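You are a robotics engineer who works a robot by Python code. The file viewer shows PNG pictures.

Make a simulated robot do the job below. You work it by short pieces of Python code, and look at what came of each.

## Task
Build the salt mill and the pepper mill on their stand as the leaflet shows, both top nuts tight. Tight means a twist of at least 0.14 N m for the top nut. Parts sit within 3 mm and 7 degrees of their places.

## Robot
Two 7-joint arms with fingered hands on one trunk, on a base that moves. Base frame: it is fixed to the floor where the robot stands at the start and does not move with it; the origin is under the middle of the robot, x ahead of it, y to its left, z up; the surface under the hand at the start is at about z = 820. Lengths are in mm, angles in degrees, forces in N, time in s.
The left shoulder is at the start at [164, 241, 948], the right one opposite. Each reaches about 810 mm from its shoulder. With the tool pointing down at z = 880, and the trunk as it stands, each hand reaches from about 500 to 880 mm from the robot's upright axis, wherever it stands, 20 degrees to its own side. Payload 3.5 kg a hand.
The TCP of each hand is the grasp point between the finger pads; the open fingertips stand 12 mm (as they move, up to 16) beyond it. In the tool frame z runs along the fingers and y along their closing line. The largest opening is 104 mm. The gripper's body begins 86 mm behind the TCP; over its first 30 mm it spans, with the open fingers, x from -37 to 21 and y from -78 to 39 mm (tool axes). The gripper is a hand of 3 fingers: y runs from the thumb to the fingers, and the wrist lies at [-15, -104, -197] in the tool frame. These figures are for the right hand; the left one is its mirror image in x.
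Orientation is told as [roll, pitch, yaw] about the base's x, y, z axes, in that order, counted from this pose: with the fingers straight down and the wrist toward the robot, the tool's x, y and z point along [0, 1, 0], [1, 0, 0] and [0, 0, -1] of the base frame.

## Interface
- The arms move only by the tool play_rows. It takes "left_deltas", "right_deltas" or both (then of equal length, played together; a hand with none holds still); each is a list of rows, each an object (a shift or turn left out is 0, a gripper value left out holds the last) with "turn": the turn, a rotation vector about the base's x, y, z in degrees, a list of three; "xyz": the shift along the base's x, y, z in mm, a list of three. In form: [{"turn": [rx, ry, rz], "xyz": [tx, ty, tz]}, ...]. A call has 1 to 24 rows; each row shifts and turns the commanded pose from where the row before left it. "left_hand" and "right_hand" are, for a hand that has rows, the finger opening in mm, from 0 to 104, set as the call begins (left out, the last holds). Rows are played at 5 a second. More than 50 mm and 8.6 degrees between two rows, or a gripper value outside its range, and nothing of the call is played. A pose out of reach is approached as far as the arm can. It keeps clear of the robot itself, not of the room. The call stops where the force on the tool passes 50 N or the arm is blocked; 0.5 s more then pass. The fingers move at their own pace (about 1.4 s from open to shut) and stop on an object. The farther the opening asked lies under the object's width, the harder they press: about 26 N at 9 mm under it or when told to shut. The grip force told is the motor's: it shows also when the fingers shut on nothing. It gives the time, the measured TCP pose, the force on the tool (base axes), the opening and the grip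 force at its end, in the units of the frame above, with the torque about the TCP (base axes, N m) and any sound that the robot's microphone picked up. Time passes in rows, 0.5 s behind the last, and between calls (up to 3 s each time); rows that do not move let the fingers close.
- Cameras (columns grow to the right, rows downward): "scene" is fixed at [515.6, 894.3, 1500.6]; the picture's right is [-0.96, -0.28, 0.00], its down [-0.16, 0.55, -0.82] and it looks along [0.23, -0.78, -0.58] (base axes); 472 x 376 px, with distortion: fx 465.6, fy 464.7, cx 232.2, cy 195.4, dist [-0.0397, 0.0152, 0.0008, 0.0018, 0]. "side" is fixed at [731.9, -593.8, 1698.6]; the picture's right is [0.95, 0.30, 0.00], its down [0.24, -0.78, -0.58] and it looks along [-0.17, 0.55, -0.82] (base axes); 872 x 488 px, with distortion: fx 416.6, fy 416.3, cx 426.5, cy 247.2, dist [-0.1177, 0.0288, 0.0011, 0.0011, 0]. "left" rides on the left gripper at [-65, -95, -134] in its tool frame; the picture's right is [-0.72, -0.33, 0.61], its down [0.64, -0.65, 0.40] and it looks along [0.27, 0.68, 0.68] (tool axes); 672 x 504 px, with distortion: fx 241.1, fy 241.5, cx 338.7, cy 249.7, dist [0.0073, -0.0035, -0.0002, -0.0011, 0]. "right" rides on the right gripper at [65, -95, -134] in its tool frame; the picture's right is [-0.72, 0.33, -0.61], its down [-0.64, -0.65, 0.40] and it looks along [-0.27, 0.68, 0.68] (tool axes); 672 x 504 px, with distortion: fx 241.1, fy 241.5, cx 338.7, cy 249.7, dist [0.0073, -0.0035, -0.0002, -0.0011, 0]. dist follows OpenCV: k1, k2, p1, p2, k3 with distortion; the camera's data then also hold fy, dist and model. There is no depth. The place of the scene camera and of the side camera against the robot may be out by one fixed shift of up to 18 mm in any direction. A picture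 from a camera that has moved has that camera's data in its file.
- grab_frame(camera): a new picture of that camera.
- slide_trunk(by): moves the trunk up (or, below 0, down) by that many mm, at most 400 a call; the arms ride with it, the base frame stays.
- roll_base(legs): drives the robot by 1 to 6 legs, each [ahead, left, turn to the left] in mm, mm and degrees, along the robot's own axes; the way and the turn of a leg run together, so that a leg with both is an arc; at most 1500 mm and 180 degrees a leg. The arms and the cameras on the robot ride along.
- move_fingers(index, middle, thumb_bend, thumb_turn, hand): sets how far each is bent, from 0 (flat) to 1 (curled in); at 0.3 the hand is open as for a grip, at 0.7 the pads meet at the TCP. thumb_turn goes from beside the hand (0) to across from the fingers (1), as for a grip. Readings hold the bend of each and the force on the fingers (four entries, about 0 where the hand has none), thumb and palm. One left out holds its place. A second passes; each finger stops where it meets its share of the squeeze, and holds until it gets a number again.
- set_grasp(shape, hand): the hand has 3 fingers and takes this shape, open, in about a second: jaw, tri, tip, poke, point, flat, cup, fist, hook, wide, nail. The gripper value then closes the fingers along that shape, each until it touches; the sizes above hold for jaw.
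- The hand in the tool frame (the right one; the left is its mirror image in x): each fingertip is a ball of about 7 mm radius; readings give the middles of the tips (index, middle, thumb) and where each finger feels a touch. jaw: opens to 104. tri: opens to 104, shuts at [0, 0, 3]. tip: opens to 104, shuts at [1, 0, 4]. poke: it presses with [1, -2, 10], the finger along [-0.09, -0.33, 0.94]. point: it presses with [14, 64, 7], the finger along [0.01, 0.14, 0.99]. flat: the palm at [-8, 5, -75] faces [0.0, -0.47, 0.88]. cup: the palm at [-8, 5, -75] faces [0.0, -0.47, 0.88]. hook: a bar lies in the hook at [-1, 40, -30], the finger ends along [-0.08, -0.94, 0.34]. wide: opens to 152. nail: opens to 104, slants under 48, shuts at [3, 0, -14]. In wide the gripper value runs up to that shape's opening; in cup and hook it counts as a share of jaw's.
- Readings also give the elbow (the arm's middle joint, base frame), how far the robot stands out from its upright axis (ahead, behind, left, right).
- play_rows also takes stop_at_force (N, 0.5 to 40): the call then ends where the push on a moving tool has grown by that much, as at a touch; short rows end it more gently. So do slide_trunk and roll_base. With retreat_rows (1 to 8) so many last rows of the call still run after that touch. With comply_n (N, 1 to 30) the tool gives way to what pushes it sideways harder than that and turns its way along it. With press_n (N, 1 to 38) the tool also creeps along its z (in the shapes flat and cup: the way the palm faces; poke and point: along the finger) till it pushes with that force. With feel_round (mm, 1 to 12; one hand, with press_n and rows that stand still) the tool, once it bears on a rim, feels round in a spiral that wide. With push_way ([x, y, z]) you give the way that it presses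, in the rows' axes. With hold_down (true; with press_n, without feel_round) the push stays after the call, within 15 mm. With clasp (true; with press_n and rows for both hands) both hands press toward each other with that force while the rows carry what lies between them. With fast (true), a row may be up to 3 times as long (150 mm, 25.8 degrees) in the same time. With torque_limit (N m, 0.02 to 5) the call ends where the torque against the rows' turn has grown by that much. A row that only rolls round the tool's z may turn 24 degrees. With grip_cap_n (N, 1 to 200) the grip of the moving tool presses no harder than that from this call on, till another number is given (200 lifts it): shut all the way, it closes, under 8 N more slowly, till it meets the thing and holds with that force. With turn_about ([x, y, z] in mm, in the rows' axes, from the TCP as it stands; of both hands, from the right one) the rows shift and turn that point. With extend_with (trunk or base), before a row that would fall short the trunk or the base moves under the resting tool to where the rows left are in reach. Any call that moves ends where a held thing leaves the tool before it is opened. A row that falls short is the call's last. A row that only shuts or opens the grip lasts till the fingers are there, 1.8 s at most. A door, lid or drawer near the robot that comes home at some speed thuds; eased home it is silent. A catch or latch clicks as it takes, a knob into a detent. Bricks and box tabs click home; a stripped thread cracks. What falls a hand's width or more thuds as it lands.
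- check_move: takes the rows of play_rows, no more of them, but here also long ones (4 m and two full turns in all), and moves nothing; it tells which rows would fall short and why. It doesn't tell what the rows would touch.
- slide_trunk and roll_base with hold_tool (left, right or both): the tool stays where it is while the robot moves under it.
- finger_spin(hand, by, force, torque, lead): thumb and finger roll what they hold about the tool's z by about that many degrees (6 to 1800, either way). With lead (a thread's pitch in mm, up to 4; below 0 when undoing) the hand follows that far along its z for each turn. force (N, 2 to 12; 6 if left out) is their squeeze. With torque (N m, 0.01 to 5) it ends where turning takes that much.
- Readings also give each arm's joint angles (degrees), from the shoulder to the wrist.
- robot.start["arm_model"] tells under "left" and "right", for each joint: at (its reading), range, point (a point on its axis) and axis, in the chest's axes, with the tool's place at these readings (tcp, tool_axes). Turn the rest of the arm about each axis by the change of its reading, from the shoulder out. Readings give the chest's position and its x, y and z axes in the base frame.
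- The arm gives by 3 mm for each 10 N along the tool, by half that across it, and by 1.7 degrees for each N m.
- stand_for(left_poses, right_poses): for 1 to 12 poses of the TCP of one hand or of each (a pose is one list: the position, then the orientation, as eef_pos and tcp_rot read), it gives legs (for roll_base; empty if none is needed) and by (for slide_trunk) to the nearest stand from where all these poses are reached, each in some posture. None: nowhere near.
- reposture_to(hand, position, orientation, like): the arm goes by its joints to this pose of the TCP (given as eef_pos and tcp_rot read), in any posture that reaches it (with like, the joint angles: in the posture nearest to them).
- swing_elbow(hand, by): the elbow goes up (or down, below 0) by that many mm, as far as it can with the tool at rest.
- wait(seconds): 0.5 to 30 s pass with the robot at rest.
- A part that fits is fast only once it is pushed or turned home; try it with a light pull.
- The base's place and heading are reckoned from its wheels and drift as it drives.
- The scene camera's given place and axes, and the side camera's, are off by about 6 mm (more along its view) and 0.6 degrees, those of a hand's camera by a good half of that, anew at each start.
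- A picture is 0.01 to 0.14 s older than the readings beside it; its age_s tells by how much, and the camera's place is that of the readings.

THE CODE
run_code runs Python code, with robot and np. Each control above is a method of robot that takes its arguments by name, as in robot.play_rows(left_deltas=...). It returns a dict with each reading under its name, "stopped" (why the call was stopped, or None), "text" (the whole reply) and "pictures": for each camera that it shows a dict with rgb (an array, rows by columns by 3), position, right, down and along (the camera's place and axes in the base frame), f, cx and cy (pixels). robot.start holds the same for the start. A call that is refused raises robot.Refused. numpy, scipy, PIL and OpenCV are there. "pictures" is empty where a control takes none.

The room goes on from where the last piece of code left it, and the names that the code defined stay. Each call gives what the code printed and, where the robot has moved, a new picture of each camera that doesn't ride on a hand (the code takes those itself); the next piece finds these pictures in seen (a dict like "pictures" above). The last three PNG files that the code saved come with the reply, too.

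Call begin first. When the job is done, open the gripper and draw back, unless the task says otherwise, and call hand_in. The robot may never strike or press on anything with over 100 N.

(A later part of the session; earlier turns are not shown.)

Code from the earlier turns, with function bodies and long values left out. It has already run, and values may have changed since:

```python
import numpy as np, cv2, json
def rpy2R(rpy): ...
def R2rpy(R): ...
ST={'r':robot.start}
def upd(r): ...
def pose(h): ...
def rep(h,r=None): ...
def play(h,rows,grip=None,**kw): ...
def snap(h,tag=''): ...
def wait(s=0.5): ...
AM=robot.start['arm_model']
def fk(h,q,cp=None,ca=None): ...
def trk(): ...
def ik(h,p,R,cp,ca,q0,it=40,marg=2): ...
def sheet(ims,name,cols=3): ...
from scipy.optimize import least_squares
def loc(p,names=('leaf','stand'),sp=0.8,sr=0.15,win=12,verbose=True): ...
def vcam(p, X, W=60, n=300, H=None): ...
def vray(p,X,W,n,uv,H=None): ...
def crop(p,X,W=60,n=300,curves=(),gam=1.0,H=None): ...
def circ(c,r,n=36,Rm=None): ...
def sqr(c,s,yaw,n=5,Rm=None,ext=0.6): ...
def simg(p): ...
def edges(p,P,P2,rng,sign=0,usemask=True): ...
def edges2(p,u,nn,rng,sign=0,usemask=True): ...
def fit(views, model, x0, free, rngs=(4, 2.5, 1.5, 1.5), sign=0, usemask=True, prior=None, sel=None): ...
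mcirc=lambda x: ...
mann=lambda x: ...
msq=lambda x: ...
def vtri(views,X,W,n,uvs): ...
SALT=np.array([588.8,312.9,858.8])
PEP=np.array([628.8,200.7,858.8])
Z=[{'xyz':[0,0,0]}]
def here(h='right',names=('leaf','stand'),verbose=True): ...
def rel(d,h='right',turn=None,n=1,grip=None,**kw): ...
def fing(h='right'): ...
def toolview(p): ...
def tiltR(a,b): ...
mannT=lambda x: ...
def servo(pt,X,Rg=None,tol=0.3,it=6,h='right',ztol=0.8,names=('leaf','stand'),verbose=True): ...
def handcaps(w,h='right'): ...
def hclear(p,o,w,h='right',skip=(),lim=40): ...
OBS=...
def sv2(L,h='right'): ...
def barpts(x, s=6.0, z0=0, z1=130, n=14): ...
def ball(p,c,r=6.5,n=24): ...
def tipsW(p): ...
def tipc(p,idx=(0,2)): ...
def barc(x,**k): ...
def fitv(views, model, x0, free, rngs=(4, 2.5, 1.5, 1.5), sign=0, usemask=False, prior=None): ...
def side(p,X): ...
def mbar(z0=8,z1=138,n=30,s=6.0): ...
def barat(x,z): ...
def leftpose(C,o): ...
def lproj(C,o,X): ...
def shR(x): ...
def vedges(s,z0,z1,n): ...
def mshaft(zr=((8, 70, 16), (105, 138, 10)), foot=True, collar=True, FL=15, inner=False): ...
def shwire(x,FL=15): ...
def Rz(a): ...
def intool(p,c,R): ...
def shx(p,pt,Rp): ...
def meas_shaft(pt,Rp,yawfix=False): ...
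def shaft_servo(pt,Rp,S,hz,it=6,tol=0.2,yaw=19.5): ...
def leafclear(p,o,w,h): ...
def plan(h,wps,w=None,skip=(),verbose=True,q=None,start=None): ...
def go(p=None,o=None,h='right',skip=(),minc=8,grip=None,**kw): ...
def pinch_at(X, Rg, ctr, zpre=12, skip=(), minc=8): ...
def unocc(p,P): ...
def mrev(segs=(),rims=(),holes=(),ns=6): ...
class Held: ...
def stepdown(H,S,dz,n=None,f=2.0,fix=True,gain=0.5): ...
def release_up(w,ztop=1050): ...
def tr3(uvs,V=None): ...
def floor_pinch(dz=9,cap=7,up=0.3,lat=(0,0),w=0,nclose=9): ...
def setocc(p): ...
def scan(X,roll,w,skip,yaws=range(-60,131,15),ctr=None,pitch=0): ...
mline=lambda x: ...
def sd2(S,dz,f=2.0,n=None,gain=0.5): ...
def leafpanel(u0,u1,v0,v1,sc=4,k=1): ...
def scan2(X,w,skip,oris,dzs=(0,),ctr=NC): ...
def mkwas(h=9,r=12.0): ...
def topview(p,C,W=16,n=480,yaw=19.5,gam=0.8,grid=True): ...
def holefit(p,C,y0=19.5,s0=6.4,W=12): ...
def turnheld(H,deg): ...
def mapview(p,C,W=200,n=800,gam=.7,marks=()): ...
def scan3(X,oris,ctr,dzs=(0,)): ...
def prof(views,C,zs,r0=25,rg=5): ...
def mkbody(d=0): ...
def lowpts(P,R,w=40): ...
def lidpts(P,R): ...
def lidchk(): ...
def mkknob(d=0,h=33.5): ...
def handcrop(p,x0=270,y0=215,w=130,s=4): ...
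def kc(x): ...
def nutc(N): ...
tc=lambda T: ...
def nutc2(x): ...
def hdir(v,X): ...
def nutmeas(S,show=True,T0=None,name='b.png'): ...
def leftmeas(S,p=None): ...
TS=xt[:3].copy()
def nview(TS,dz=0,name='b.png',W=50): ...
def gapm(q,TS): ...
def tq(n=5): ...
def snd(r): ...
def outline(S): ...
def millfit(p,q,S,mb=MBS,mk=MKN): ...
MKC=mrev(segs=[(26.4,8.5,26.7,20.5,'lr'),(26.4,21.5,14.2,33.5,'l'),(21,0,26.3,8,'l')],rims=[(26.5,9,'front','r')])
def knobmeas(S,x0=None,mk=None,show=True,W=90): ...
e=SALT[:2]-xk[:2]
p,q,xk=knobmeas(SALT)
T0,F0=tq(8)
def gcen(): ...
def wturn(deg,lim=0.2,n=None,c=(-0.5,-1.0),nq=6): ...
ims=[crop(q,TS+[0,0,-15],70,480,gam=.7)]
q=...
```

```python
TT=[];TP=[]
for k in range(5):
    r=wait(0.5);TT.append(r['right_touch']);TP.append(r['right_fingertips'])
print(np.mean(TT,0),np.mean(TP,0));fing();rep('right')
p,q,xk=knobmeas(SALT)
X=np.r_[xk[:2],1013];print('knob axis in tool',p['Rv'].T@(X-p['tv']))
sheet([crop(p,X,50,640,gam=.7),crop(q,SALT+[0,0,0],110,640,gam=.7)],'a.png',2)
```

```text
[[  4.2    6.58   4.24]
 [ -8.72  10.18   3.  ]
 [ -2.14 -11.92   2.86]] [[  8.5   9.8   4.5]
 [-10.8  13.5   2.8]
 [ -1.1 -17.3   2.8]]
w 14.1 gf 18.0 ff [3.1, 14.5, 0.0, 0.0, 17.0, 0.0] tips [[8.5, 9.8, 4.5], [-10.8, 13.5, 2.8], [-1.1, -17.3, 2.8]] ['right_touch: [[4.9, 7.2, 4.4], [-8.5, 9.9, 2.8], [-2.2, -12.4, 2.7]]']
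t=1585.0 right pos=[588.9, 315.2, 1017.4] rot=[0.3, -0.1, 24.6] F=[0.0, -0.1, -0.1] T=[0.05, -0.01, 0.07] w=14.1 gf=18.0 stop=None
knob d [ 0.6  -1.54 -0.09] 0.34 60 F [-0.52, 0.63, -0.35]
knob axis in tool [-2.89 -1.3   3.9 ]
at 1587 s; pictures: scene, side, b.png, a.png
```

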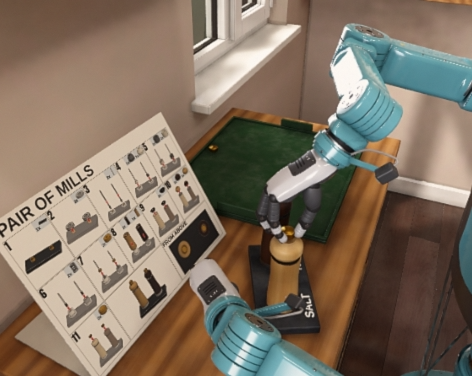

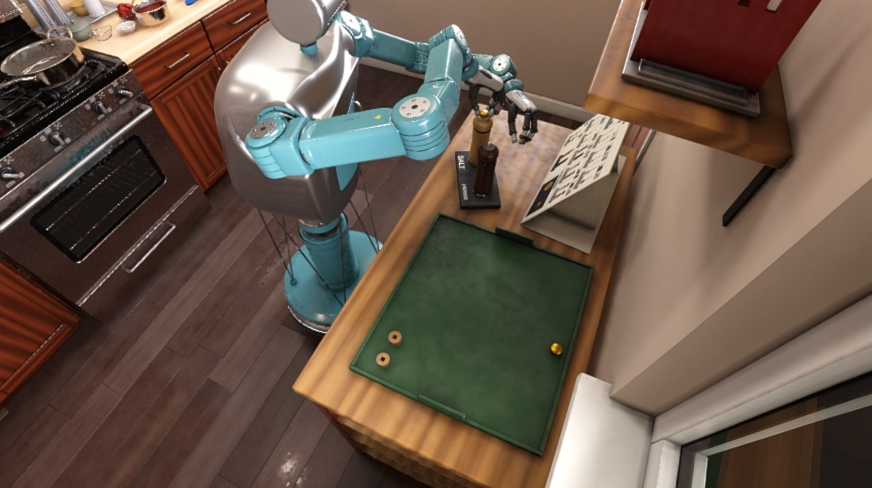

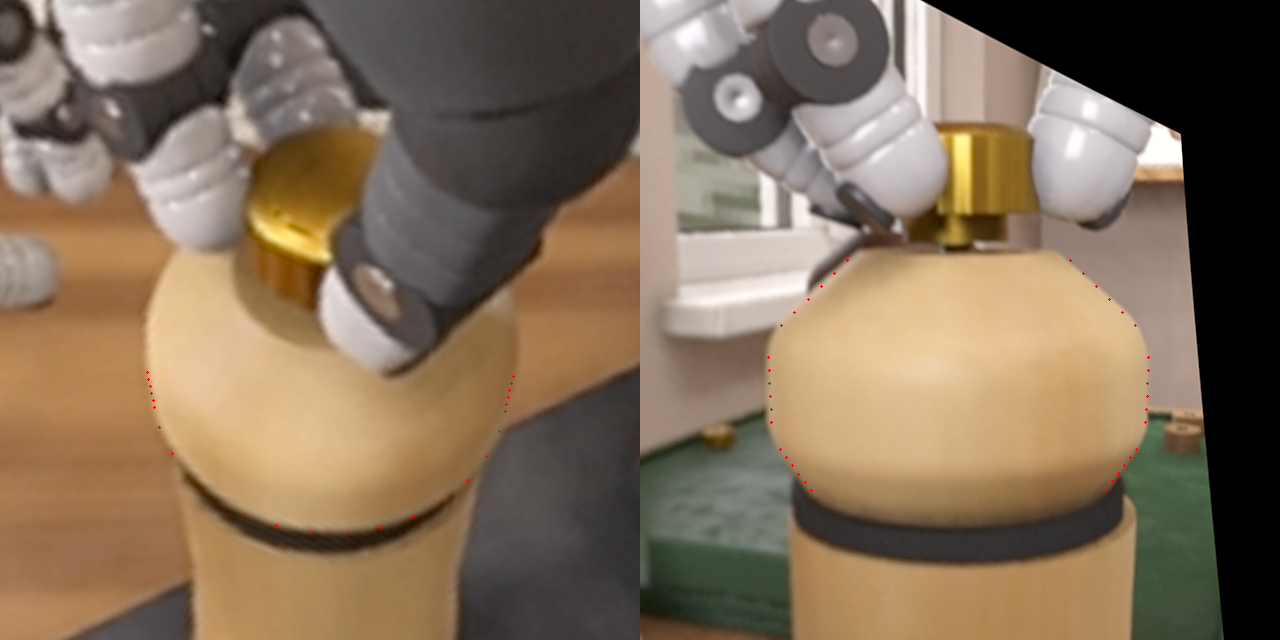

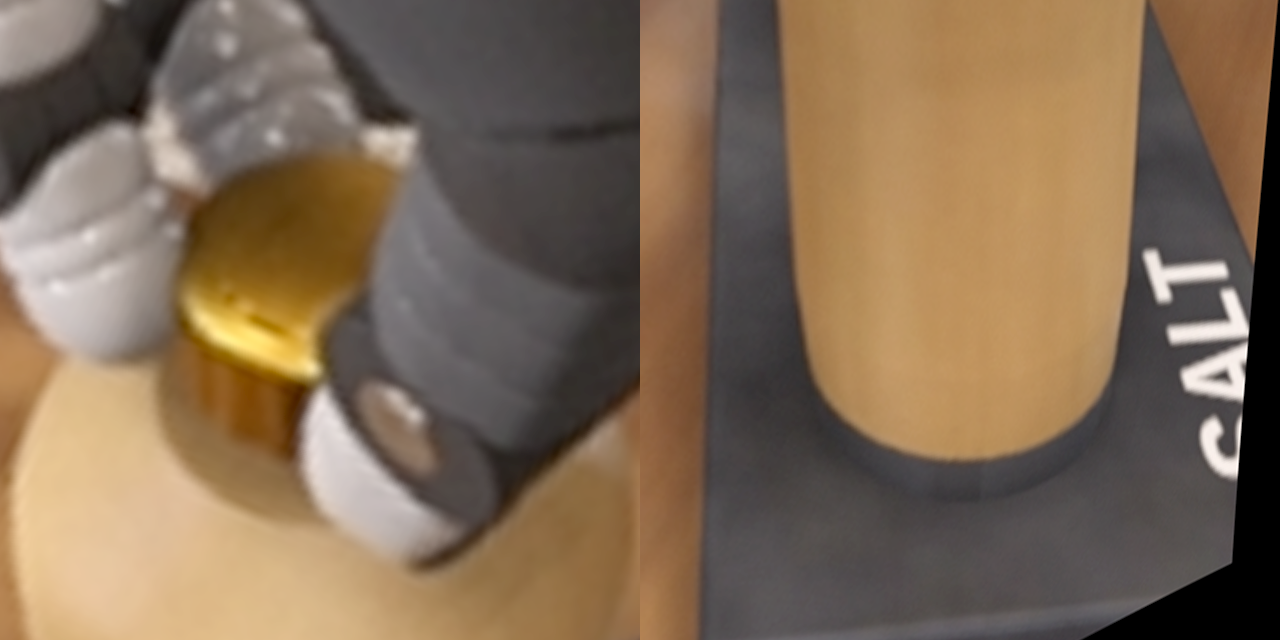

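```python
rel([0,0,-0.8],n=1)
T,s=wturn(6,5,c=(-2.5,-1),nq=3)
T,s=wturn(4.5,5,c=(-1.5,-1),nq=3)
r=play('right',Z*5,grip=0,grip_cap_n=8);fing()
p,q,xk=knobmeas(SALT)
print({k:v for k,v in OBS.items() if not k.startswith('sill')})
```

```text
yaw 30.3 T0 -0.01 T [ 0.   -0.04  0.01] F [ 0.1 -0.5  0.6] ff [3.0, 10.7, 0.0, 0.1, 11.8, 0.0] c [-3.5  -0.62] w 16.5 None []
yaw 35.0 T0 -0.02 T [ 0.01 -0.01 -0.02] F [-0.1  0.   0.1] ff [2.6, 10.9, 0.0, 0.1, 12.1, 0.0] c [-4.46 -0.76] w 16.8 None []
w 16.7 gf 6.1 ff [0.5, 5.8, 0.0, 0.0, 5.9, 0.0] tips [[7.1, 12.5, 3.9], [-7.9, 13.9, 4.7], [-0.9, -18.8, 2.9]] ['right_touch: [[3.8, 6.7, 4.2], [-7.5, 9.3, 4.5], [-3.2, -12.6, 2.6]]']
knob d [ 0.15 -2.27  0.09] 0.38 60 F [0.21, -0.02, 0.56]
{'salt': (np.float64(588.8), np.float64(312.9), 1018, 4), 'pep': (np.float64(628.8), np.float64(200.7), 1018, 4), 'nut1': (np.float64(889.6954245120562), np.float64(-195.63932494745438), 846, 12.5), 'hold1': (552, -275, 844, 14), 'hold2': (546, -330, 844, 14), 'saltb': (np.float64(588.8), np.float64(312.9), 972, 27), 'pepb': (np.float64(628.8), np.float64(200.7), 972, 27), 'saltk': (np.float64(588.8), np.float64(312.9), 1005, 27), 'pepk': (np.float64(628.8), np.float64(200.7), 1005, 27)}
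at 1596 s; pictures: scene, side, b.png
```

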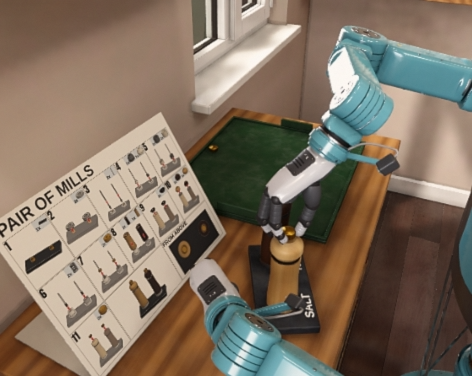

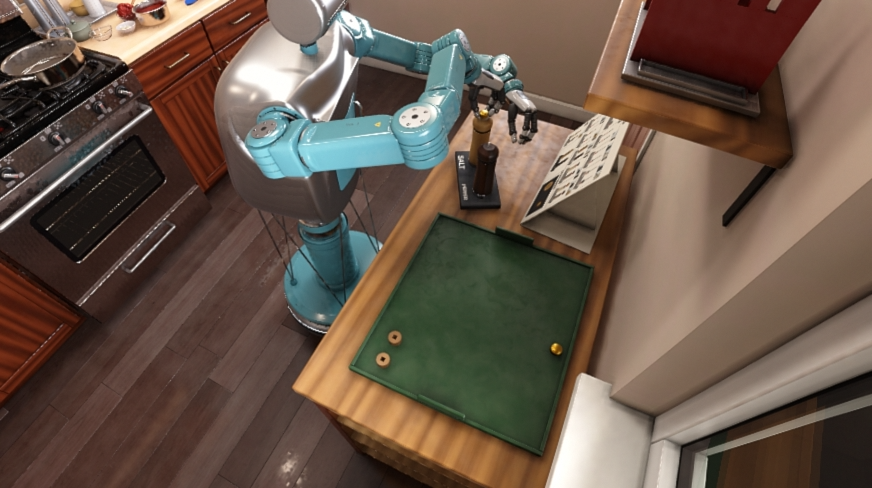

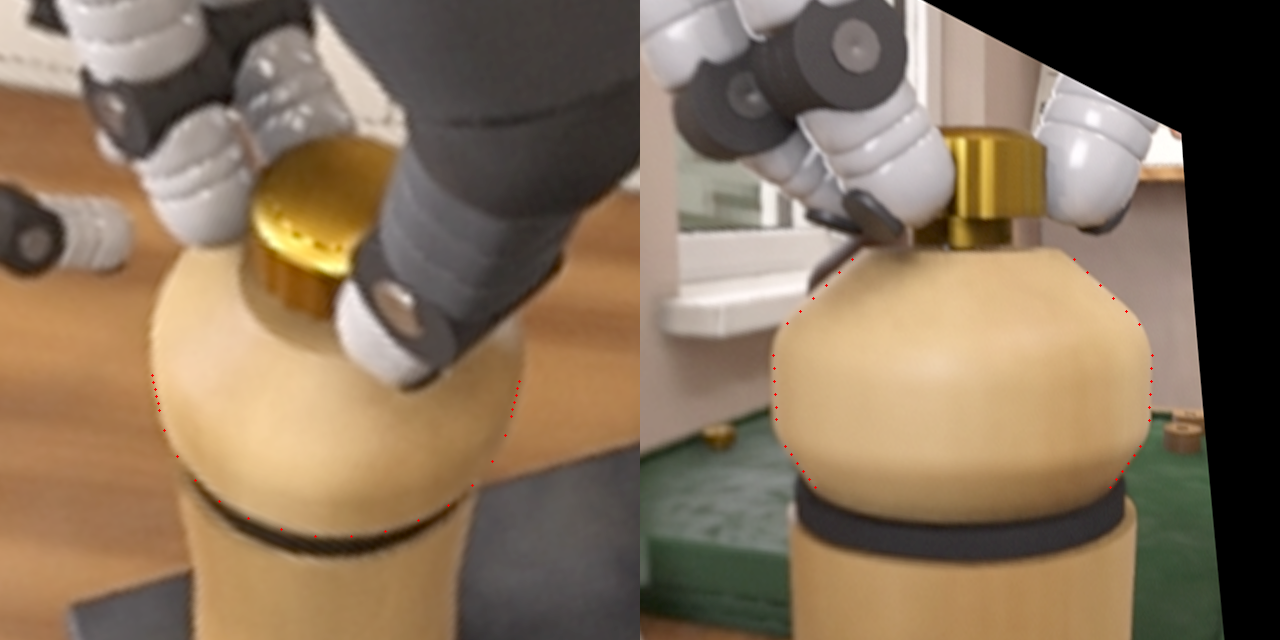

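```python
rel([-0.2,2.5,-0.3],n=3,stop_at_force=3)
p,q,xk=knobmeas(SALT,show=False)
play('right',Z*6,grip=40);fing()
p,q,xk=knobmeas(SALT)
print(AM['left']['range'])
def Rside(az,pitch,h='left'):
    a=np.radians(az);t=np.radians(pitch);z=np.array([np.cos(a)*np.cos(t),np.sin(a)*np.cos(t),-np.sin(t)])
    y=np.array([-np.sin(a),np.cos(a),0])*(1 if h=='left' else -1);return np.c_[np.cross(y,z),y,z]
r=ST['r'];cp=np.array(r['chest position']);ca=np.array(r['chest axes']).T
print(fk('left',r['left_joint angles'])[2])
for nm,S,sk in (('salt',SALT,('salt','saltb','saltk')),('pep',PEP,('pep','pepb','pepk'))):
  for pitch in (10,25,40):
    for az in (-130,-110,-90,-70,-50,-30,-10):
        R=Rside(az,pitch);P=S+[0,0,85]-R@[0,0,3]
        qq,e=ik('left',P,R,cp,ca,r['left_joint angles'],80)
        if e>3: continue
        pts=fk('left',qq)[2]
        print(nm,pitch,az,np.round(qq).astype(int),'elb',np.round(pts[3]).astype(int),'wr',np.round(pts[5]).astype(int),hclear(P,R,75,'left',sk,30),'leaf',leafclear(P,R,75,'left'))
```

```text
knob d [-0.51 -0.63 -0.18] 0.31 58 F [0.2, 0.08, 1.8]
w 39.4 gf 0.0 ff [0.0, 0.0, 0.0, 0.0, 0.0, 0.0] tips [[8.6, 27.0, 4.6], [-9.4, 27.5, 3.7], [-0.2, -27.8, 2.9]] []
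knob d [-0.35 -0.23 -0.17] 0.23 51 F [0.0, -0.12, -0.05]
[[-66.0, 170.0], [-23.0, 147.0], [-147.0, 147.0], [2.0, 144.0], [-164.0, 164.0], [-115.0, 115.0], [-172.0, 172.0]]
[[ 169.91  320.77 1130.39]
 [ 158.24  386.74 1130.39]
 [ 200.05  449.35 1080.12]
 [ 323.08  585.12  971.38]
 [ 416.64  584.46  972.75]
 [ 595.93  538.01 1011.95]
 [ 626.22  496.84  991.62]]
salt 10 -130 [ 61  28 -43  62 130 -85  -3] elb [358 549 970] wr [637 533 964] {} leaf 152
salt 10 -110 [ 46  39 -36  87 125 -59   8] elb [285 589 944] wr [559 536 964] {} leaf 160
salt 10 -90 [ 34  48 -35 108 113 -30  24] elb [225 617 945] wr [484 513 964] {} leaf 172
salt 10 -70 [ 17  41 -23 124  49 -25  78] elb [177 584 901] wr [422 465 964] {} leaf 177
salt 10 -50 [  2   8 -11 135  17 -43  76] elb [135 421 830] wr [380 399 964] {} leaf 186
salt 10 -30 [ -9 -21 -14 136 -12 -36  70] elb [111 262 858] wr [363 323 964] {} leaf 198
salt 10 -10 [ -8 -21 -29 128 -71 -43 120] elb [114 256 861] wr [374 245 964] {} leaf 211
salt 25 -130 [ 64  32 -44  72 121 -81  -2] elb [354 567 986] wr [ 630  524 1015] {} leaf 159
salt 25 -110 [ 52  43 -40  95 114 -57  15] elb [291 607 971] wr [ 555  525 1015] {} leaf 165
salt 25 -90 [ 45  54 -43 114  90 -33  45] elb [242 638 983] wr [ 484  501 1015] {} leaf 173
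salt 25 -70 [ 28  46 -29 130  39 -42  88] elb [209 608 929] wr [ 426  454 1015] {} leaf 179
salt 25 -50 [ 15  20 -20 139   8 -64  90] elb [187 489 847] wr [ 388  390 1015] {} leaf 188
salt 25 -30 [  5  -7 -24 140 -27 -68  85] elb [163 338 831] wr [ 374  316 1015] {} leaf 200
salt 25 -10 [  1 -21 -33 131 -62 -66 100] elb [157 262 854] wr [ 385  243 1015] {} leaf 213
salt 40 -130 [ 67  36 -47  82 111 -77   0] elb [ 351  582 1003] wr [ 614  505 1061] {} leaf 165
salt 40 -110 [ 59  46 -46 102 100 -57  23] elb [300 619 997] wr [ 546  502 1061] {} leaf 170
salt 40 -90 [ 54  53 -46 119  72 -46  59] elb [ 265  639 1001] wr [ 484  476 1061] {} leaf 174
salt 40 -70 [ 42  46 -36 132  38 -61  89] elb [253 614 953] wr [ 435  431 1061] {} leaf 180
salt 40 -50 [ 33  27 -32 139  10 -86  96] elb [259 531 884] wr [ 404  371 1061] {} leaf 189
salt 40 -30 [  27    6  -35  138  -23 -100   93] elb [258 421 846] wr [ 395  304 1061] {} leaf 200
salt 40 -10 [ 20 -14 -38 129 -55 -99  92] elb [242 311 849] wr [ 410  238 1061] {} leaf 213
pep 10 -130 [ 66  12 -46  52 124 -78  -2] elb [403 475 975] wr [677 421 964] {'saltb': (11, 5), 'saltk': (11, 5)} leaf 98
pep 10 -110 [ 53  24 -44  83 114 -50  15] elb [340 527 933] wr [599 424 964] {'salt': (2, 7), 'saltb': (-20, 7), 'saltk': (-20, 7)} leaf 107
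pep 10 -90 [ 47  34 -51 104  82 -22  51] elb [300 564 930] wr [524 401 963] {'salt': (-22, 6), 'saltb': (-32, 7), 'saltk': (-32, 7)} leaf 119
pep 10 -70 [ 24  15 -30 118  28 -38  79] elb [234 467 848] wr [462 353 964] {'salt': (-16, 6), 'saltb': (-29, 6), 'saltk': (-29, 6)} leaf 124
pep 10 -50 [  6 -12 -24 123  -4 -41  74] elb [172 315 836] wr [420 287 964] {'salt': (0, 6), 'saltb': (-23, 6), 'saltk': (-23, 6)} leaf 133
pep 10 -30 [  0 -21 -33 119 -52 -39 106] elb [150 261 855] wr [403 210 964] {'salt': (29, 3), 'saltb': (6, 3), 'saltk': (6, 3)} leaf 145
pep 10 -10 [  9 -21 -46 106 -83 -65 137] elb [191 263 856] wr [414 133 964] {'saltb': (16, 3), 'saltk': (16, 3)} leaf 158
pep 25 -130 [ 69  16 -49  63 114 -73   1] elb [403 495 989] wr [ 669  412 1015] {'saltb': (12, 5), 'saltk': (10, 7)} leaf 106
pep 25 -110 [ 60  28 -49  90 100 -50  25] elb [354 545 962] wr [ 595  413 1015] {'salt': (-5, 7), 'saltb': (-16, 7), 'saltk': (-28, 7)} leaf 112
pep 25 -90 [ 53  34 -50 109  62 -38  67] elb [319 566 946] wr [ 524  389 1015] {'salt': (-28, 6), 'saltb': (-21, 7), 'saltk': (-38, 7)} leaf 120
pep 25 -70 [ 35  20 -37 122  22 -56  87] elb [278 495 874] wr [ 466  342 1015] {'salt': (-10, 6), 'saltb': (-18, 6), 'saltk': (-29, 6)} leaf 125
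pep 25 -50 [ 20  -2 -34 126 -12 -67  87] elb [234 374 837] wr [ 428  278 1015] {'salt': (4, 6), 'saltb': (-15, 6), 'saltk': (-18, 6)} leaf 135
pep 25 -30 [  9 -21 -37 121 -48 -64  93] elb [193 267 854] wr [ 413  204 1015] {'salt': (29, 6), 'saltb': (7, 3), 'saltk': (6, 6)} leaf 147
pep 25 -10 [ 19 -21 -49 108 -69 -85 120] elb [237 271 862] wr [ 426  130 1015] {'saltb': (16, 3), 'saltk': (16, 3)} leaf 159
pep 40 -130 [ 72  19 -53  73 104 -70   5] elb [ 405  510 1006] wr [ 654  393 1061] {'salt': (19, 7), 'saltb': (14, 5), 'saltk': (1, 7)} leaf 112
pep 40 -110 [ 67  29 -55  95  86 -53  35] elb [370 552 990] wr [ 586  390 1061] {'salt': (-20, 7), 'saltb': (11, 7), 'saltk': (-21, 7)} leaf 117
pep 40 -90 [ 60  31 -52 112  53 -54  72] elb [346 558 965] wr [ 524  364 1061] {'salt': (-22, 6), 'saltb': (10, 6), 'saltk': (-21, 7)} leaf 121
pep 40 -70 [ 48  20 -45 122  22 -74  90] elb [330 504 910] wr [ 475  318 1061] {'salt': (1, 6), 'saltb': (6, 6), 'saltk': (-19, 6)} leaf 127
pep 40 -50 [ 38   4 -43 125  -8 -90  93] elb [311 414 870] wr [ 444  259 1061] {'salt': (13, 6), 'saltb': (6, 6), 'saltk': (-9, 6)} leaf 136
pep 40 -30 [ 29 -13 -44 119 -39 -95  94] elb [282 317 863] wr [ 435  192 1061] {'saltb': (11, 3), 'saltk': (8, 6)} leaf 147
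pep 40 -10 [  33  -21  -49  105  -56 -106  110] elb [299 281 884] wr [ 450  126 1061] {'saltb': (17, 3), 'saltk': (17, 3)} leaf 159
at 1602 s; pictures: scene, side, b.png
```

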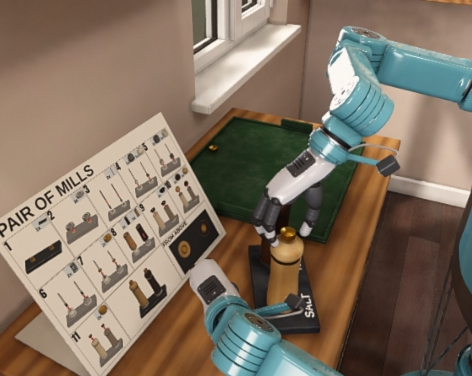

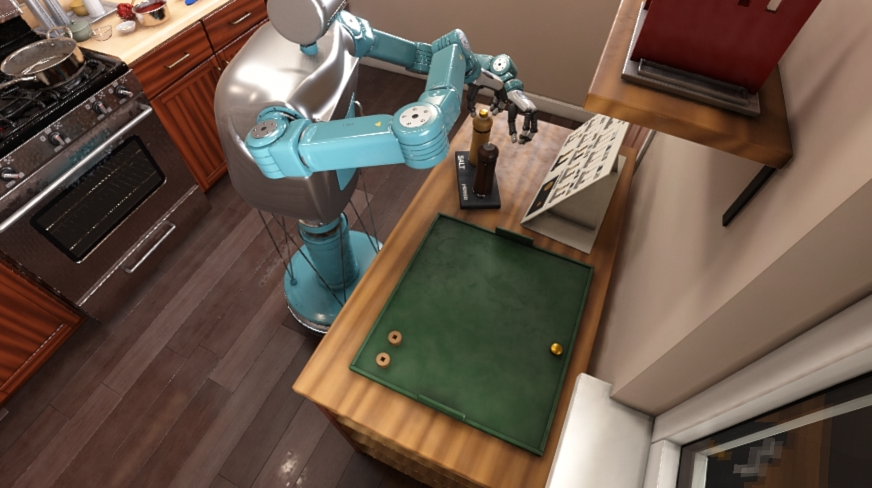

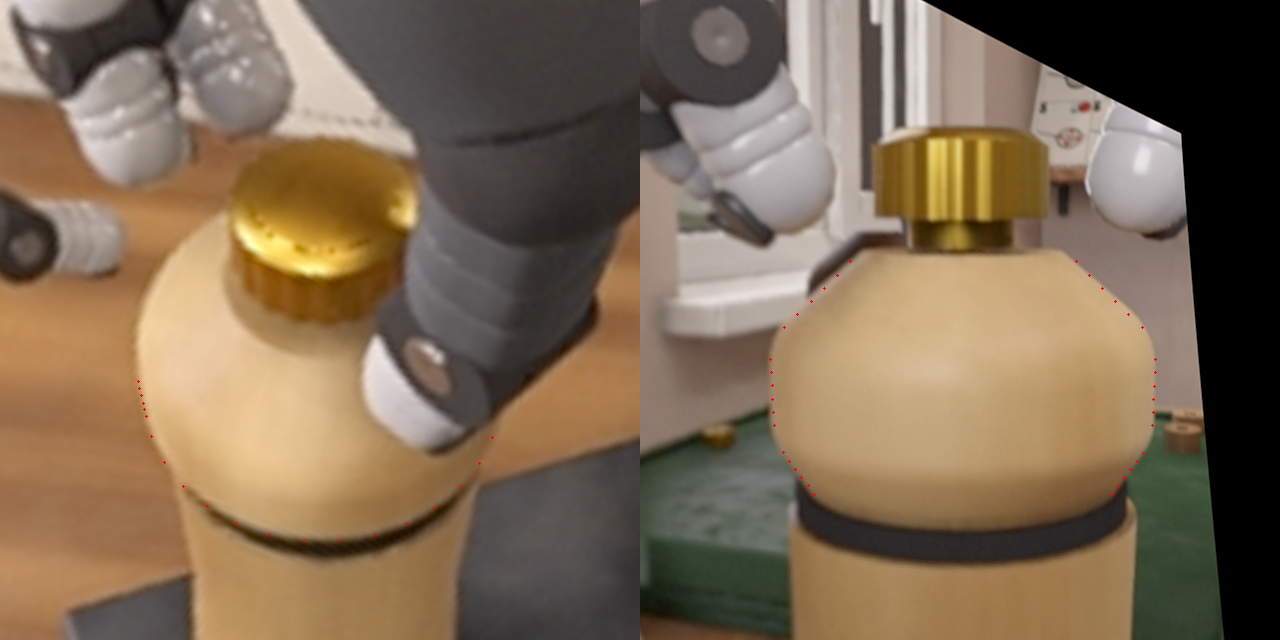

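```python
OBS['saltn']=(588.8,312.9,1021,12.5)
SK=('salt','saltk','saltb','saltn')
RLS=Rside(-110,15);print(R2rpy(RLS))
GL=np.array([0.8,0.3,3.7])
PG=np.r_[SALT[:2],938]-RLS@GL
pre=PG-75*RLS[:,2]
pl,Rl=pose('left')
print(plan('left',[([675,410,945],Rl),([640,420,965],RLS),(pre,RLS)],80,()))
print(plan('left',[(PG,RLS)],80,SK,start=(pre,RLS)))
go([675,410,945],Rl,h='left',step=20)
go([640,420,965],RLS,h='left',step=20,astep=5)
upd(robot.set_grasp(shape='tri',hand='left'))
go(pre,RLS,h='left',step=15,grip=80)
fing('left');rep('right')
p=here();q=loc(snap('left'))
sheet([p['rgb'],q['rgb']],'a.png',2)
```

```text
[-75.   0. -20.]
 plan [675 410 945] err 0 q [ 59.  42. -35.  82. 107. -57. -24.] {}
 plan [640 420 965] err 0 q [ 62.  38. -36.  60. 127. -79.  -1.] {}
 plan [614. 384. 959.] err 0 q [ 55.  41. -35.  75. 127. -70.   4.] {}
(47, 0)
 plan [590. 316. 940.] err 0 q [ 48.  41. -38.  89. 122. -58.   9.] {}
(57, 0)
go left [675.5, 409.3, 945.4] [-30.3, -25.1, -28.1] F=[-0.2, 0.9, -0.5] clr=72 elbow=[312.4, 606.9, 989.7] w=10.3
go left [639.7, 420.3, 966.6] [-74.7, 0.1, -19.7] F=[0.2, 0.3, 0.3] clr=78 elbow=[333.4, 591.5, 991.5] w=10.3
go left [615.3, 385.4, 958.1] [-75.3, 0.0, -20.1] F=[-0.1, -0.7, 0.4] clr=53 elbow=[306.4, 598.4, 973.2] w=79.2
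w 79.2 gf 0.0 ff [0.0, 0.0, 0.1, 0.1, 0.0, 0.1] tips [[-8.9, 47.2, 4.8], [9.1, 47.4, 4.2], [-0.4, -43.9, 2.9]] []
t=1607.5 right pos=[588.3, 317.2, 1016.0] rot=[0.1, 0.1, 35.0] F=[-0.9, -0.5, -0.7] T=[0.01, 0.0, -0.02] w=39.4 gf=0.1 stop=None
loc {'leaf': (11, 0.22), 'stand': (20, 0.06)} tcp [ 589.23  315.96 1015.63] rpy [ 0.07  0.03 34.93] d [ 0.75 -1.48 -0.48]
loc {'leaf': (82, 0.11), 'stand': (12, 0.09)} tcp [614.18 381.58 959.09] rpy [-75.33   0.07 -20.36] d [-0.69 -3.37  1.76]
at 1608 s; pictures: scene, side, a.png
```

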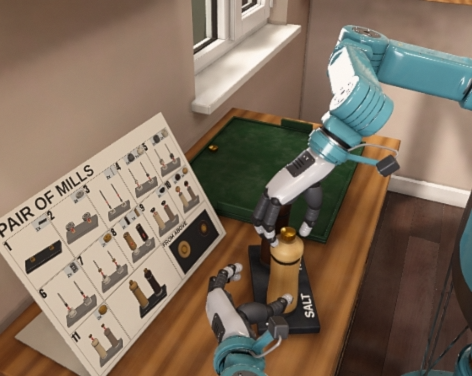

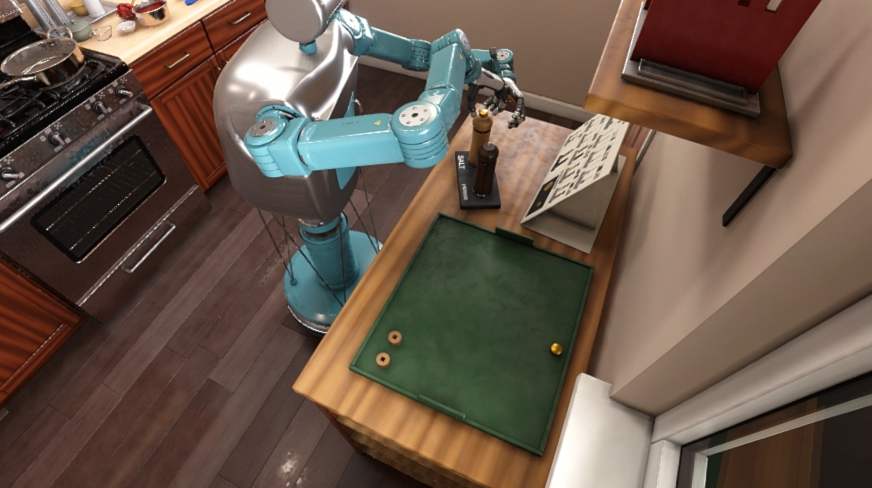

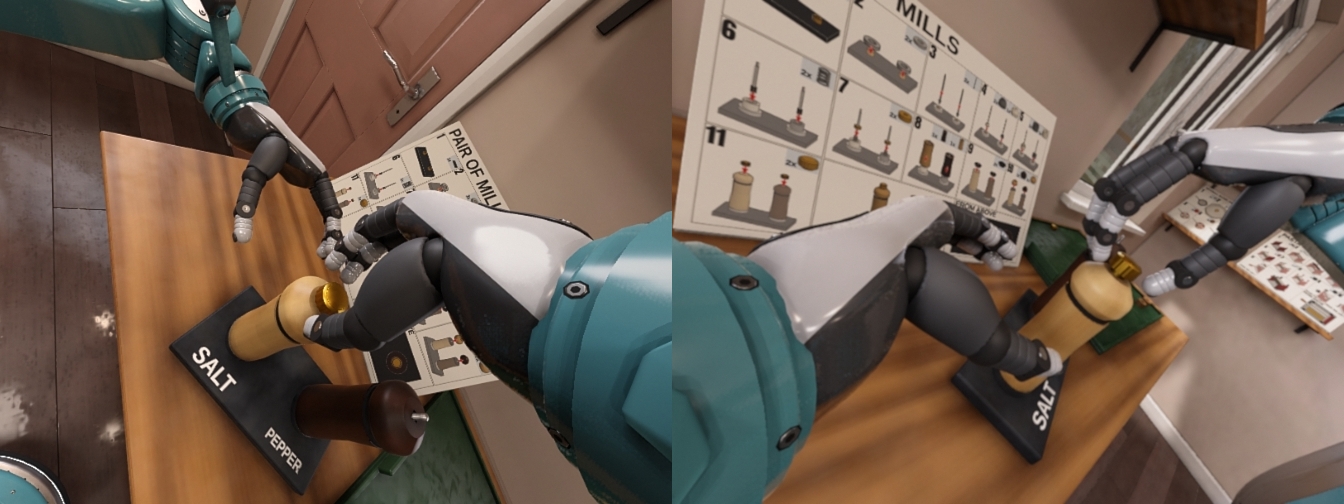

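```python
SBODY=np.array([588.8,312.4,938.0])
q=here('left');e=SBODY-(q['tv']+q['Rv']@GL)
rel(e-12*RLS[:,2],'left',n=12,stop_at_force=2.5);rep('left')
q=servo(GL,SBODY,RLS,tol=0.5,it=3,h='left',ztol=1.5)
play('left',Z*5,grip=62);fing('left')
q=here('left');p=loc(snap('right'))
def tipsW(v): return [v['tv']+v['Rv']@np.array(t,float) for t in v['tips']]
def ball(p,C,r=7):
    d=C-p['position'];d/=np.linalg.norm(d);a=np.cross(d,[0,0,1.]);a/=np.linalg.norm(a);b=np.cross(d,a);t=np.linspace(0,2*np.pi,25)[:,None];return C+r*(np.cos(t)*a+np.sin(t)*b)
TW=tipsW(q);print(TW,[np.linalg.norm(t[:2]-SBODY[:2])-7-24.3 for t in TW])
sheet([crop(v,SBODY,120,800,[ball(v,t) for t in TW]+[circ(SBODY,24.3)],gam=.8) for v in (p,q)],'a.png',2)
```

```text
loc {'leaf': (82, 0.12), 'stand': (12, 0.11)} tcp [614.24 381.52 959.16] rpy [-75.33   0.06 -20.37] d [-0.63 -3.42  1.72]
t=1611.3 left pos=[594.5, 330.2, 940.9] rot=[-75.5, 0.1, -20.4] F=[0.6, 0.0, 0.7] T=[-0.03, -0.07, -0.02] w=81.8 gf=0.1 stop=None
  servo 0 err [ -4.65 -11.76  -2.56] rot [ 0.28 -0.19  0.37]
  servo 1 err [ 0.4   0.15 -0.58] rot [-0.36  0.19 -0.17]
w 63.0 gf 0.1 ff [0.1, 0.1, 0.0, 0.0, 0.0, 0.1] tips [[-8.2, 38.1, 4.1], [8.5, 38.0, 4.4], [0.1, -39.3, 2.7]] []
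loc {'leaf': (87, 0.13), 'stand': (12, 0.11)} tcp [589.26 315.6  940.28] rpy [-74.6   -0.06 -19.83] d [-0.31 -2.98  0.  ]
loc {'leaf': (12, 0.18), 'stand': (20, 0.06)} tcp [ 589.16  315.9  1015.72] rpy [ 0.08  0.   34.93] d [ 0.67 -1.54 -0.38]
[array([623.01, 296.91, 947.14]), array([624.34, 300.84, 930.96]), array([551.42, 326.5 , 939.43])] [np.float64(6.257587734211942), np.float64(6.07421093140459), np.float64(8.656821815736858)]
at 1615 s; pictures: scene, side, a.png
```

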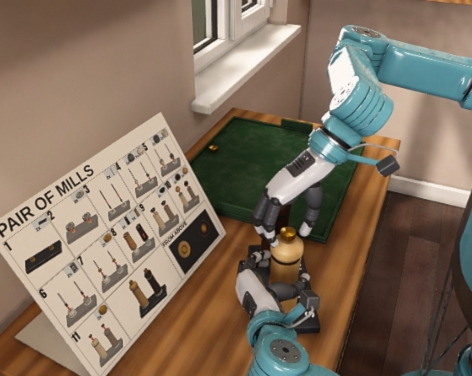

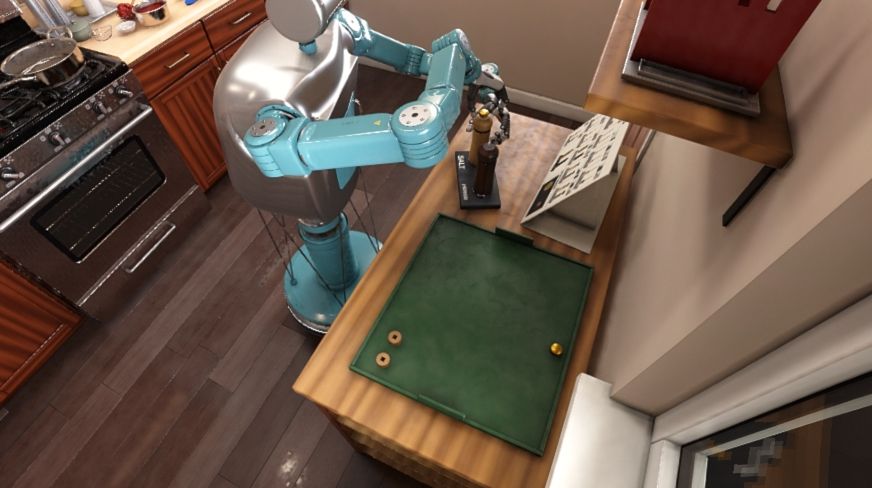

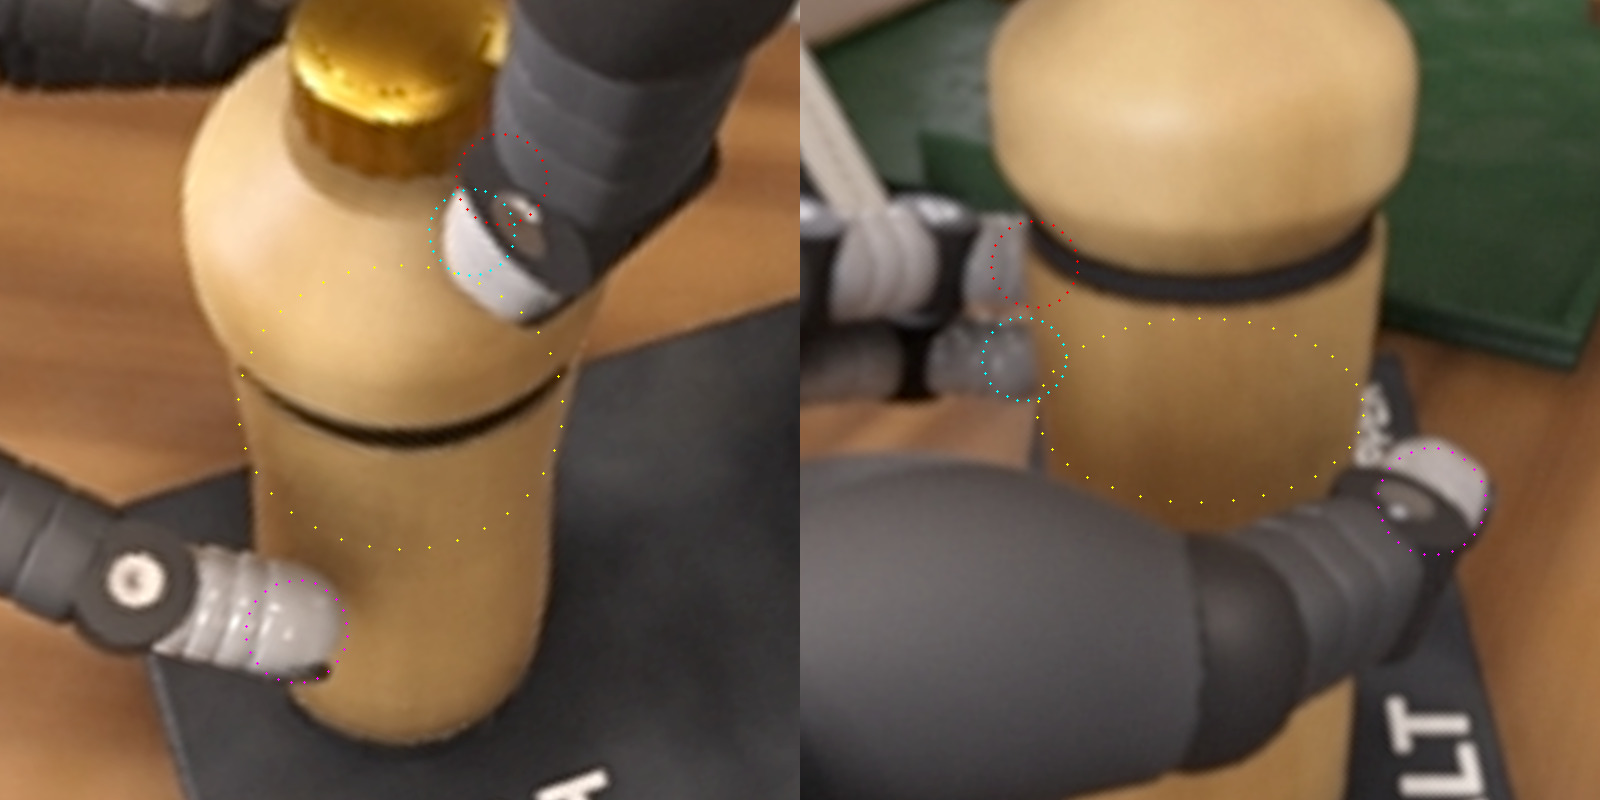

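```python
rel(0.8*RLS[:,1]+0.5*RLS[:,2],'left')
r=play('left',Z*12,grip=0,grip_cap_n=4);fing('left');print(wait(1.0)['left_mean force'])
p,q,xk=knobmeas(SALT,show=False)
r=play('left',Z*6,grip=0,grip_cap_n=12);fing('left');print(wait(1.0)['left_mean force'])
p,q,xk=knobmeas(SALT)
sheet([crop(v,SALT+[0,0,70],220,800,gam=.8) for v in (p,q)],'a.png',2)
```

```text
w 46.8 gf 4.1 ff [1.9, 2.0, 0.0, 0.1, 3.4, 0.0] tips [[-8.8, 28.9, 4.1], [8.5, 29.0, 3.7], [0.0, -33.3, 3.2]] ['left_touch: [[-9.5, 23.5, 3.9], [8.0, 24.3, 4.9], [0.1, -27.8, 3.2]]']
[0.19, -0.24, -0.22]
knob d [-1.77  0.48  0.58] 0.3 55 F [-0.32, 0.01, 0.12]
w 44.0 gf 12.7 ff [6.1, 5.6, 0.0, 0.0, 11.0, 0.0] tips [[-8.4, 28.3, 4.3], [9.0, 28.5, 3.7], [-1.6, -32.0, 2.9]] ['left_touch: [[-7.1, 23.4, 4.1], [9.8, 24.4, 4.9], [-1.3, -27.2, 2.6]]']
[0.71, -0.12, 0.27]
knob d [-1.52  0.35  0.51] 0.35 53 F [-0.08, 0.37, -0.3]
at 1626 s; pictures: scene, side, b.png, a.png
```

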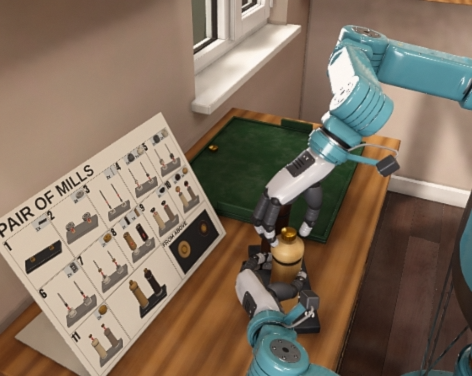

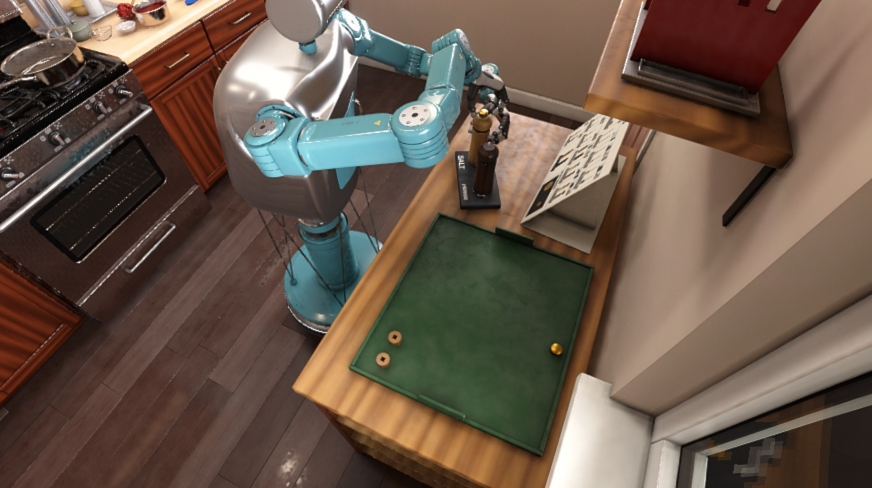

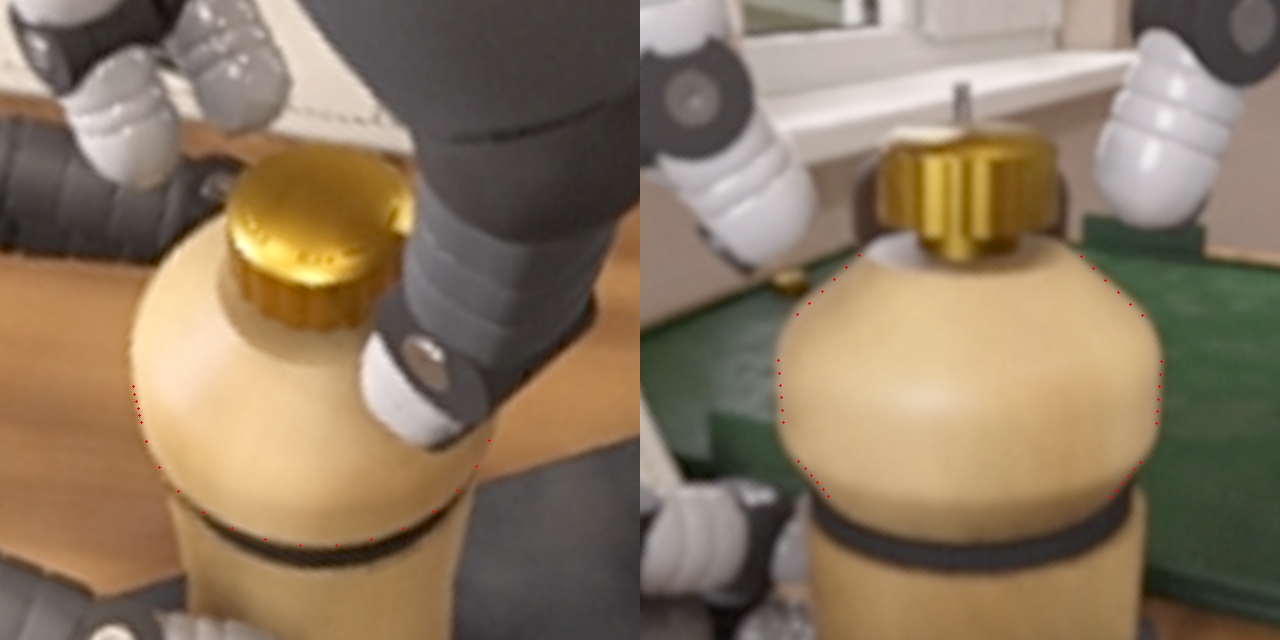

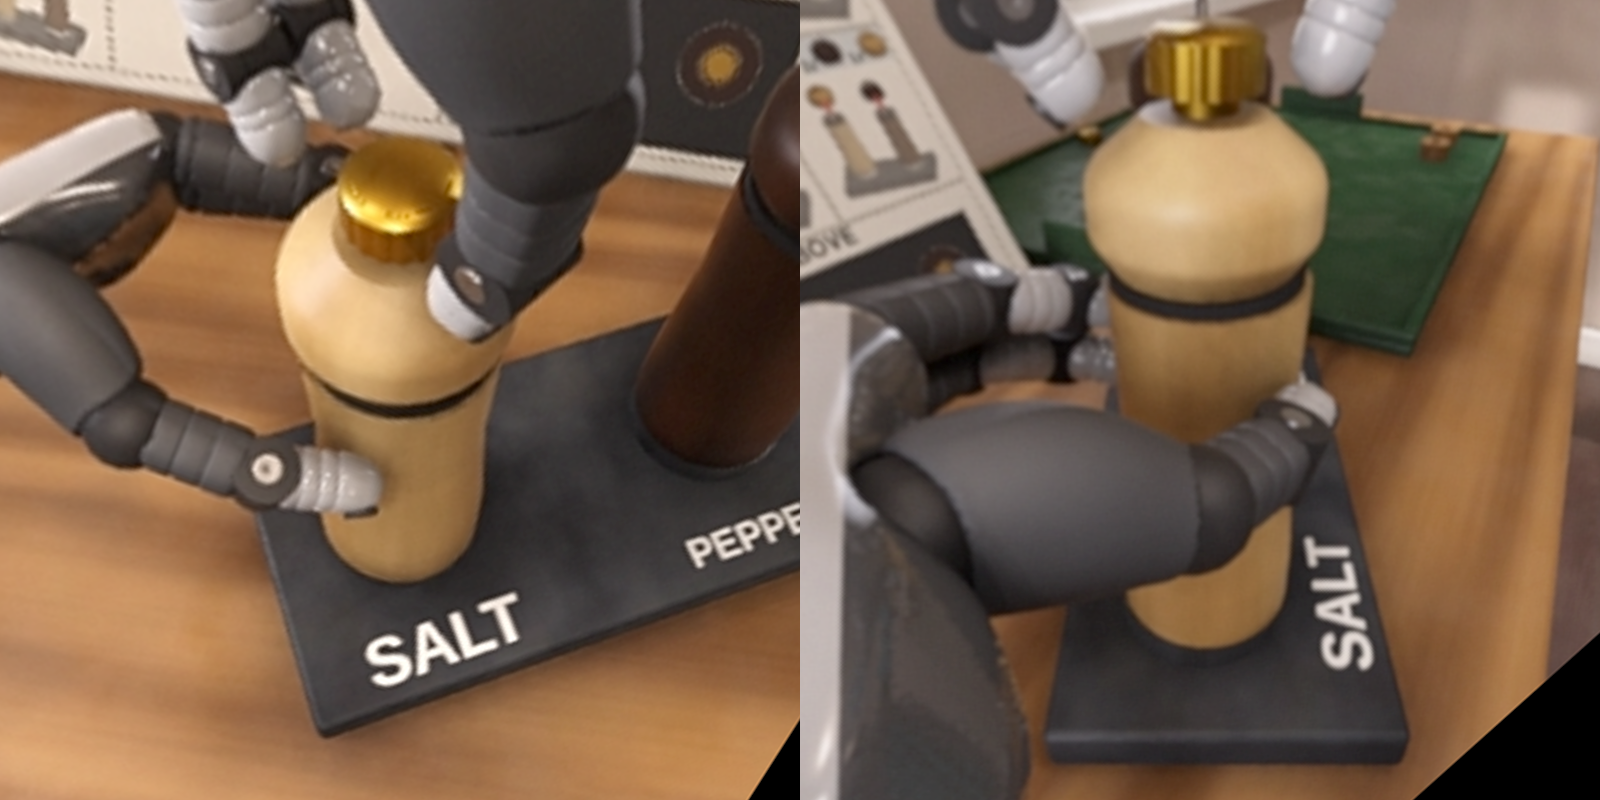

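```python
rel(0.8*RLS[:,1],'left');print(wait(1.0)['left_mean force'])
p,q,xk=knobmeas(SALT,show=False)
GT=np.array([-0.3,-1.3,3.7])
G=np.r_[xk[:2],1012.9]
R40=rpy2R([0,0,42])
p=servo(GT,G,R40,tol=0.4,it=4,ztol=0.5)
r=play('right',Z*12,grip=0,grip_cap_n=5);rep('right');fing()
r=play('right',Z*6,grip=0,grip_cap_n=14);fing()
r=play('right',Z*6,grip=0,grip_cap_n=24);fing();fing('left')
T0,F0=tq(6);print(T0,F0,ST['r']['left_force'])
p,q,xk=knobmeas(SALT);print('knob axis in tool',p['Rv'].T@(np.r_[xk[:2],1013]-p['tv']))
```

```text
[-0.15, 0.4, 0.38]
knob d [-0.85  0.    0.57] 0.36 55 F [-0.04, 0.1, -0.13]
  servo 0 err [-0.28 -2.01  0.87] rot [-0.07 -0.05  7.07]
  servo 1 err [0.   0.3  0.21] rot [-0.04  0.03  0.27]
t=1634.1 right pos=[588.3, 313.8, 1015.9] rot=[0.1, 0.0, 41.7] F=[-0.4, -0.4, 0.1] T=[-0.01, -0.03, 0.01] w=17.7 gf=4.8 stop=None
w 17.7 gf 4.8 ff [1.9, 3.2, 0.1, 0.1, 4.7, 0.0] tips [[8.8, 14.1, 3.9], [-8.7, 15.5, 4.8], [0.4, -18.6, 3.1]] ['left_touch: [[-7.6, 23.6, 3.9], [7.9, 22.9, 4.5], [-0.2, -27.0, 3.0]]', 'right_touch: [[5.3, 9.5, 4.0], [-6.8, 9.7, 4.4], [0.1, -12.1, 3.2]]']
w 15.9 gf 14.1 ff [5.7, 8.2, 0.1, 0.0, 13.2, 0.0] tips [[8.6, 12.8, 3.8], [-8.3, 14.8, 4.1], [0.8, -17.3, 2.8]] ['left_touch: [[-8.0, 22.7, 3.9], [7.5, 22.5, 5.7], [-0.2, -26.5, 2.8]]', 'right_touch: [[6.1, 10.0, 3.7], [-7.3, 10.8, 4.6], [0.7, -12.6, 2.6]]']
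w 13.7 gf 24.0 ff [10.6, 14.1, 0.0, 0.0, 21.7, 0.0] tips [[8.3, 12.8, 3.8], [-7.5, 14.4, 3.4], [1.5, -15.9, 3.2]] ['left_touch: [[-7.7, 22.7, 3.9], [7.8, 22.4, 5.3], [0.0, -27.1, 3.3]]', 'right_touch: [[5.7, 9.5, 4.4], [-7.0, 11.4, 4.3], [0.0, -12.1, 2.3]]']
w 43.9 gf 12.2 ff [5.9, 6.0, 0.0, 0.0, 12.0, 0.0] tips [[-8.4, 28.3, 4.3], [7.7, 27.7, 4.2], [-0.3, -33.4, 3.6]] ['left_touch: [[-7.7, 22.7, 3.9], [7.8, 22.4, 5.3], [0.0, -27.1, 3.3]]', 'right_touch: [[5.7, 9.5, 4.4], [-7.0, 11.4, 4.3], [0.0, -12.1, 2.3]]']
[ 0.02 -0.01 -0.  ] [0.03 0.18 0.03] [-0.5, -0.1, -0.2]
knob d [-0.43  0.07  0.29] 0.26 59 F [-0.05, 0.04, -0.04]
knob axis in tool [-0.32 -0.85  3.36]
at 1641 s; pictures: scene, side, b.png
```

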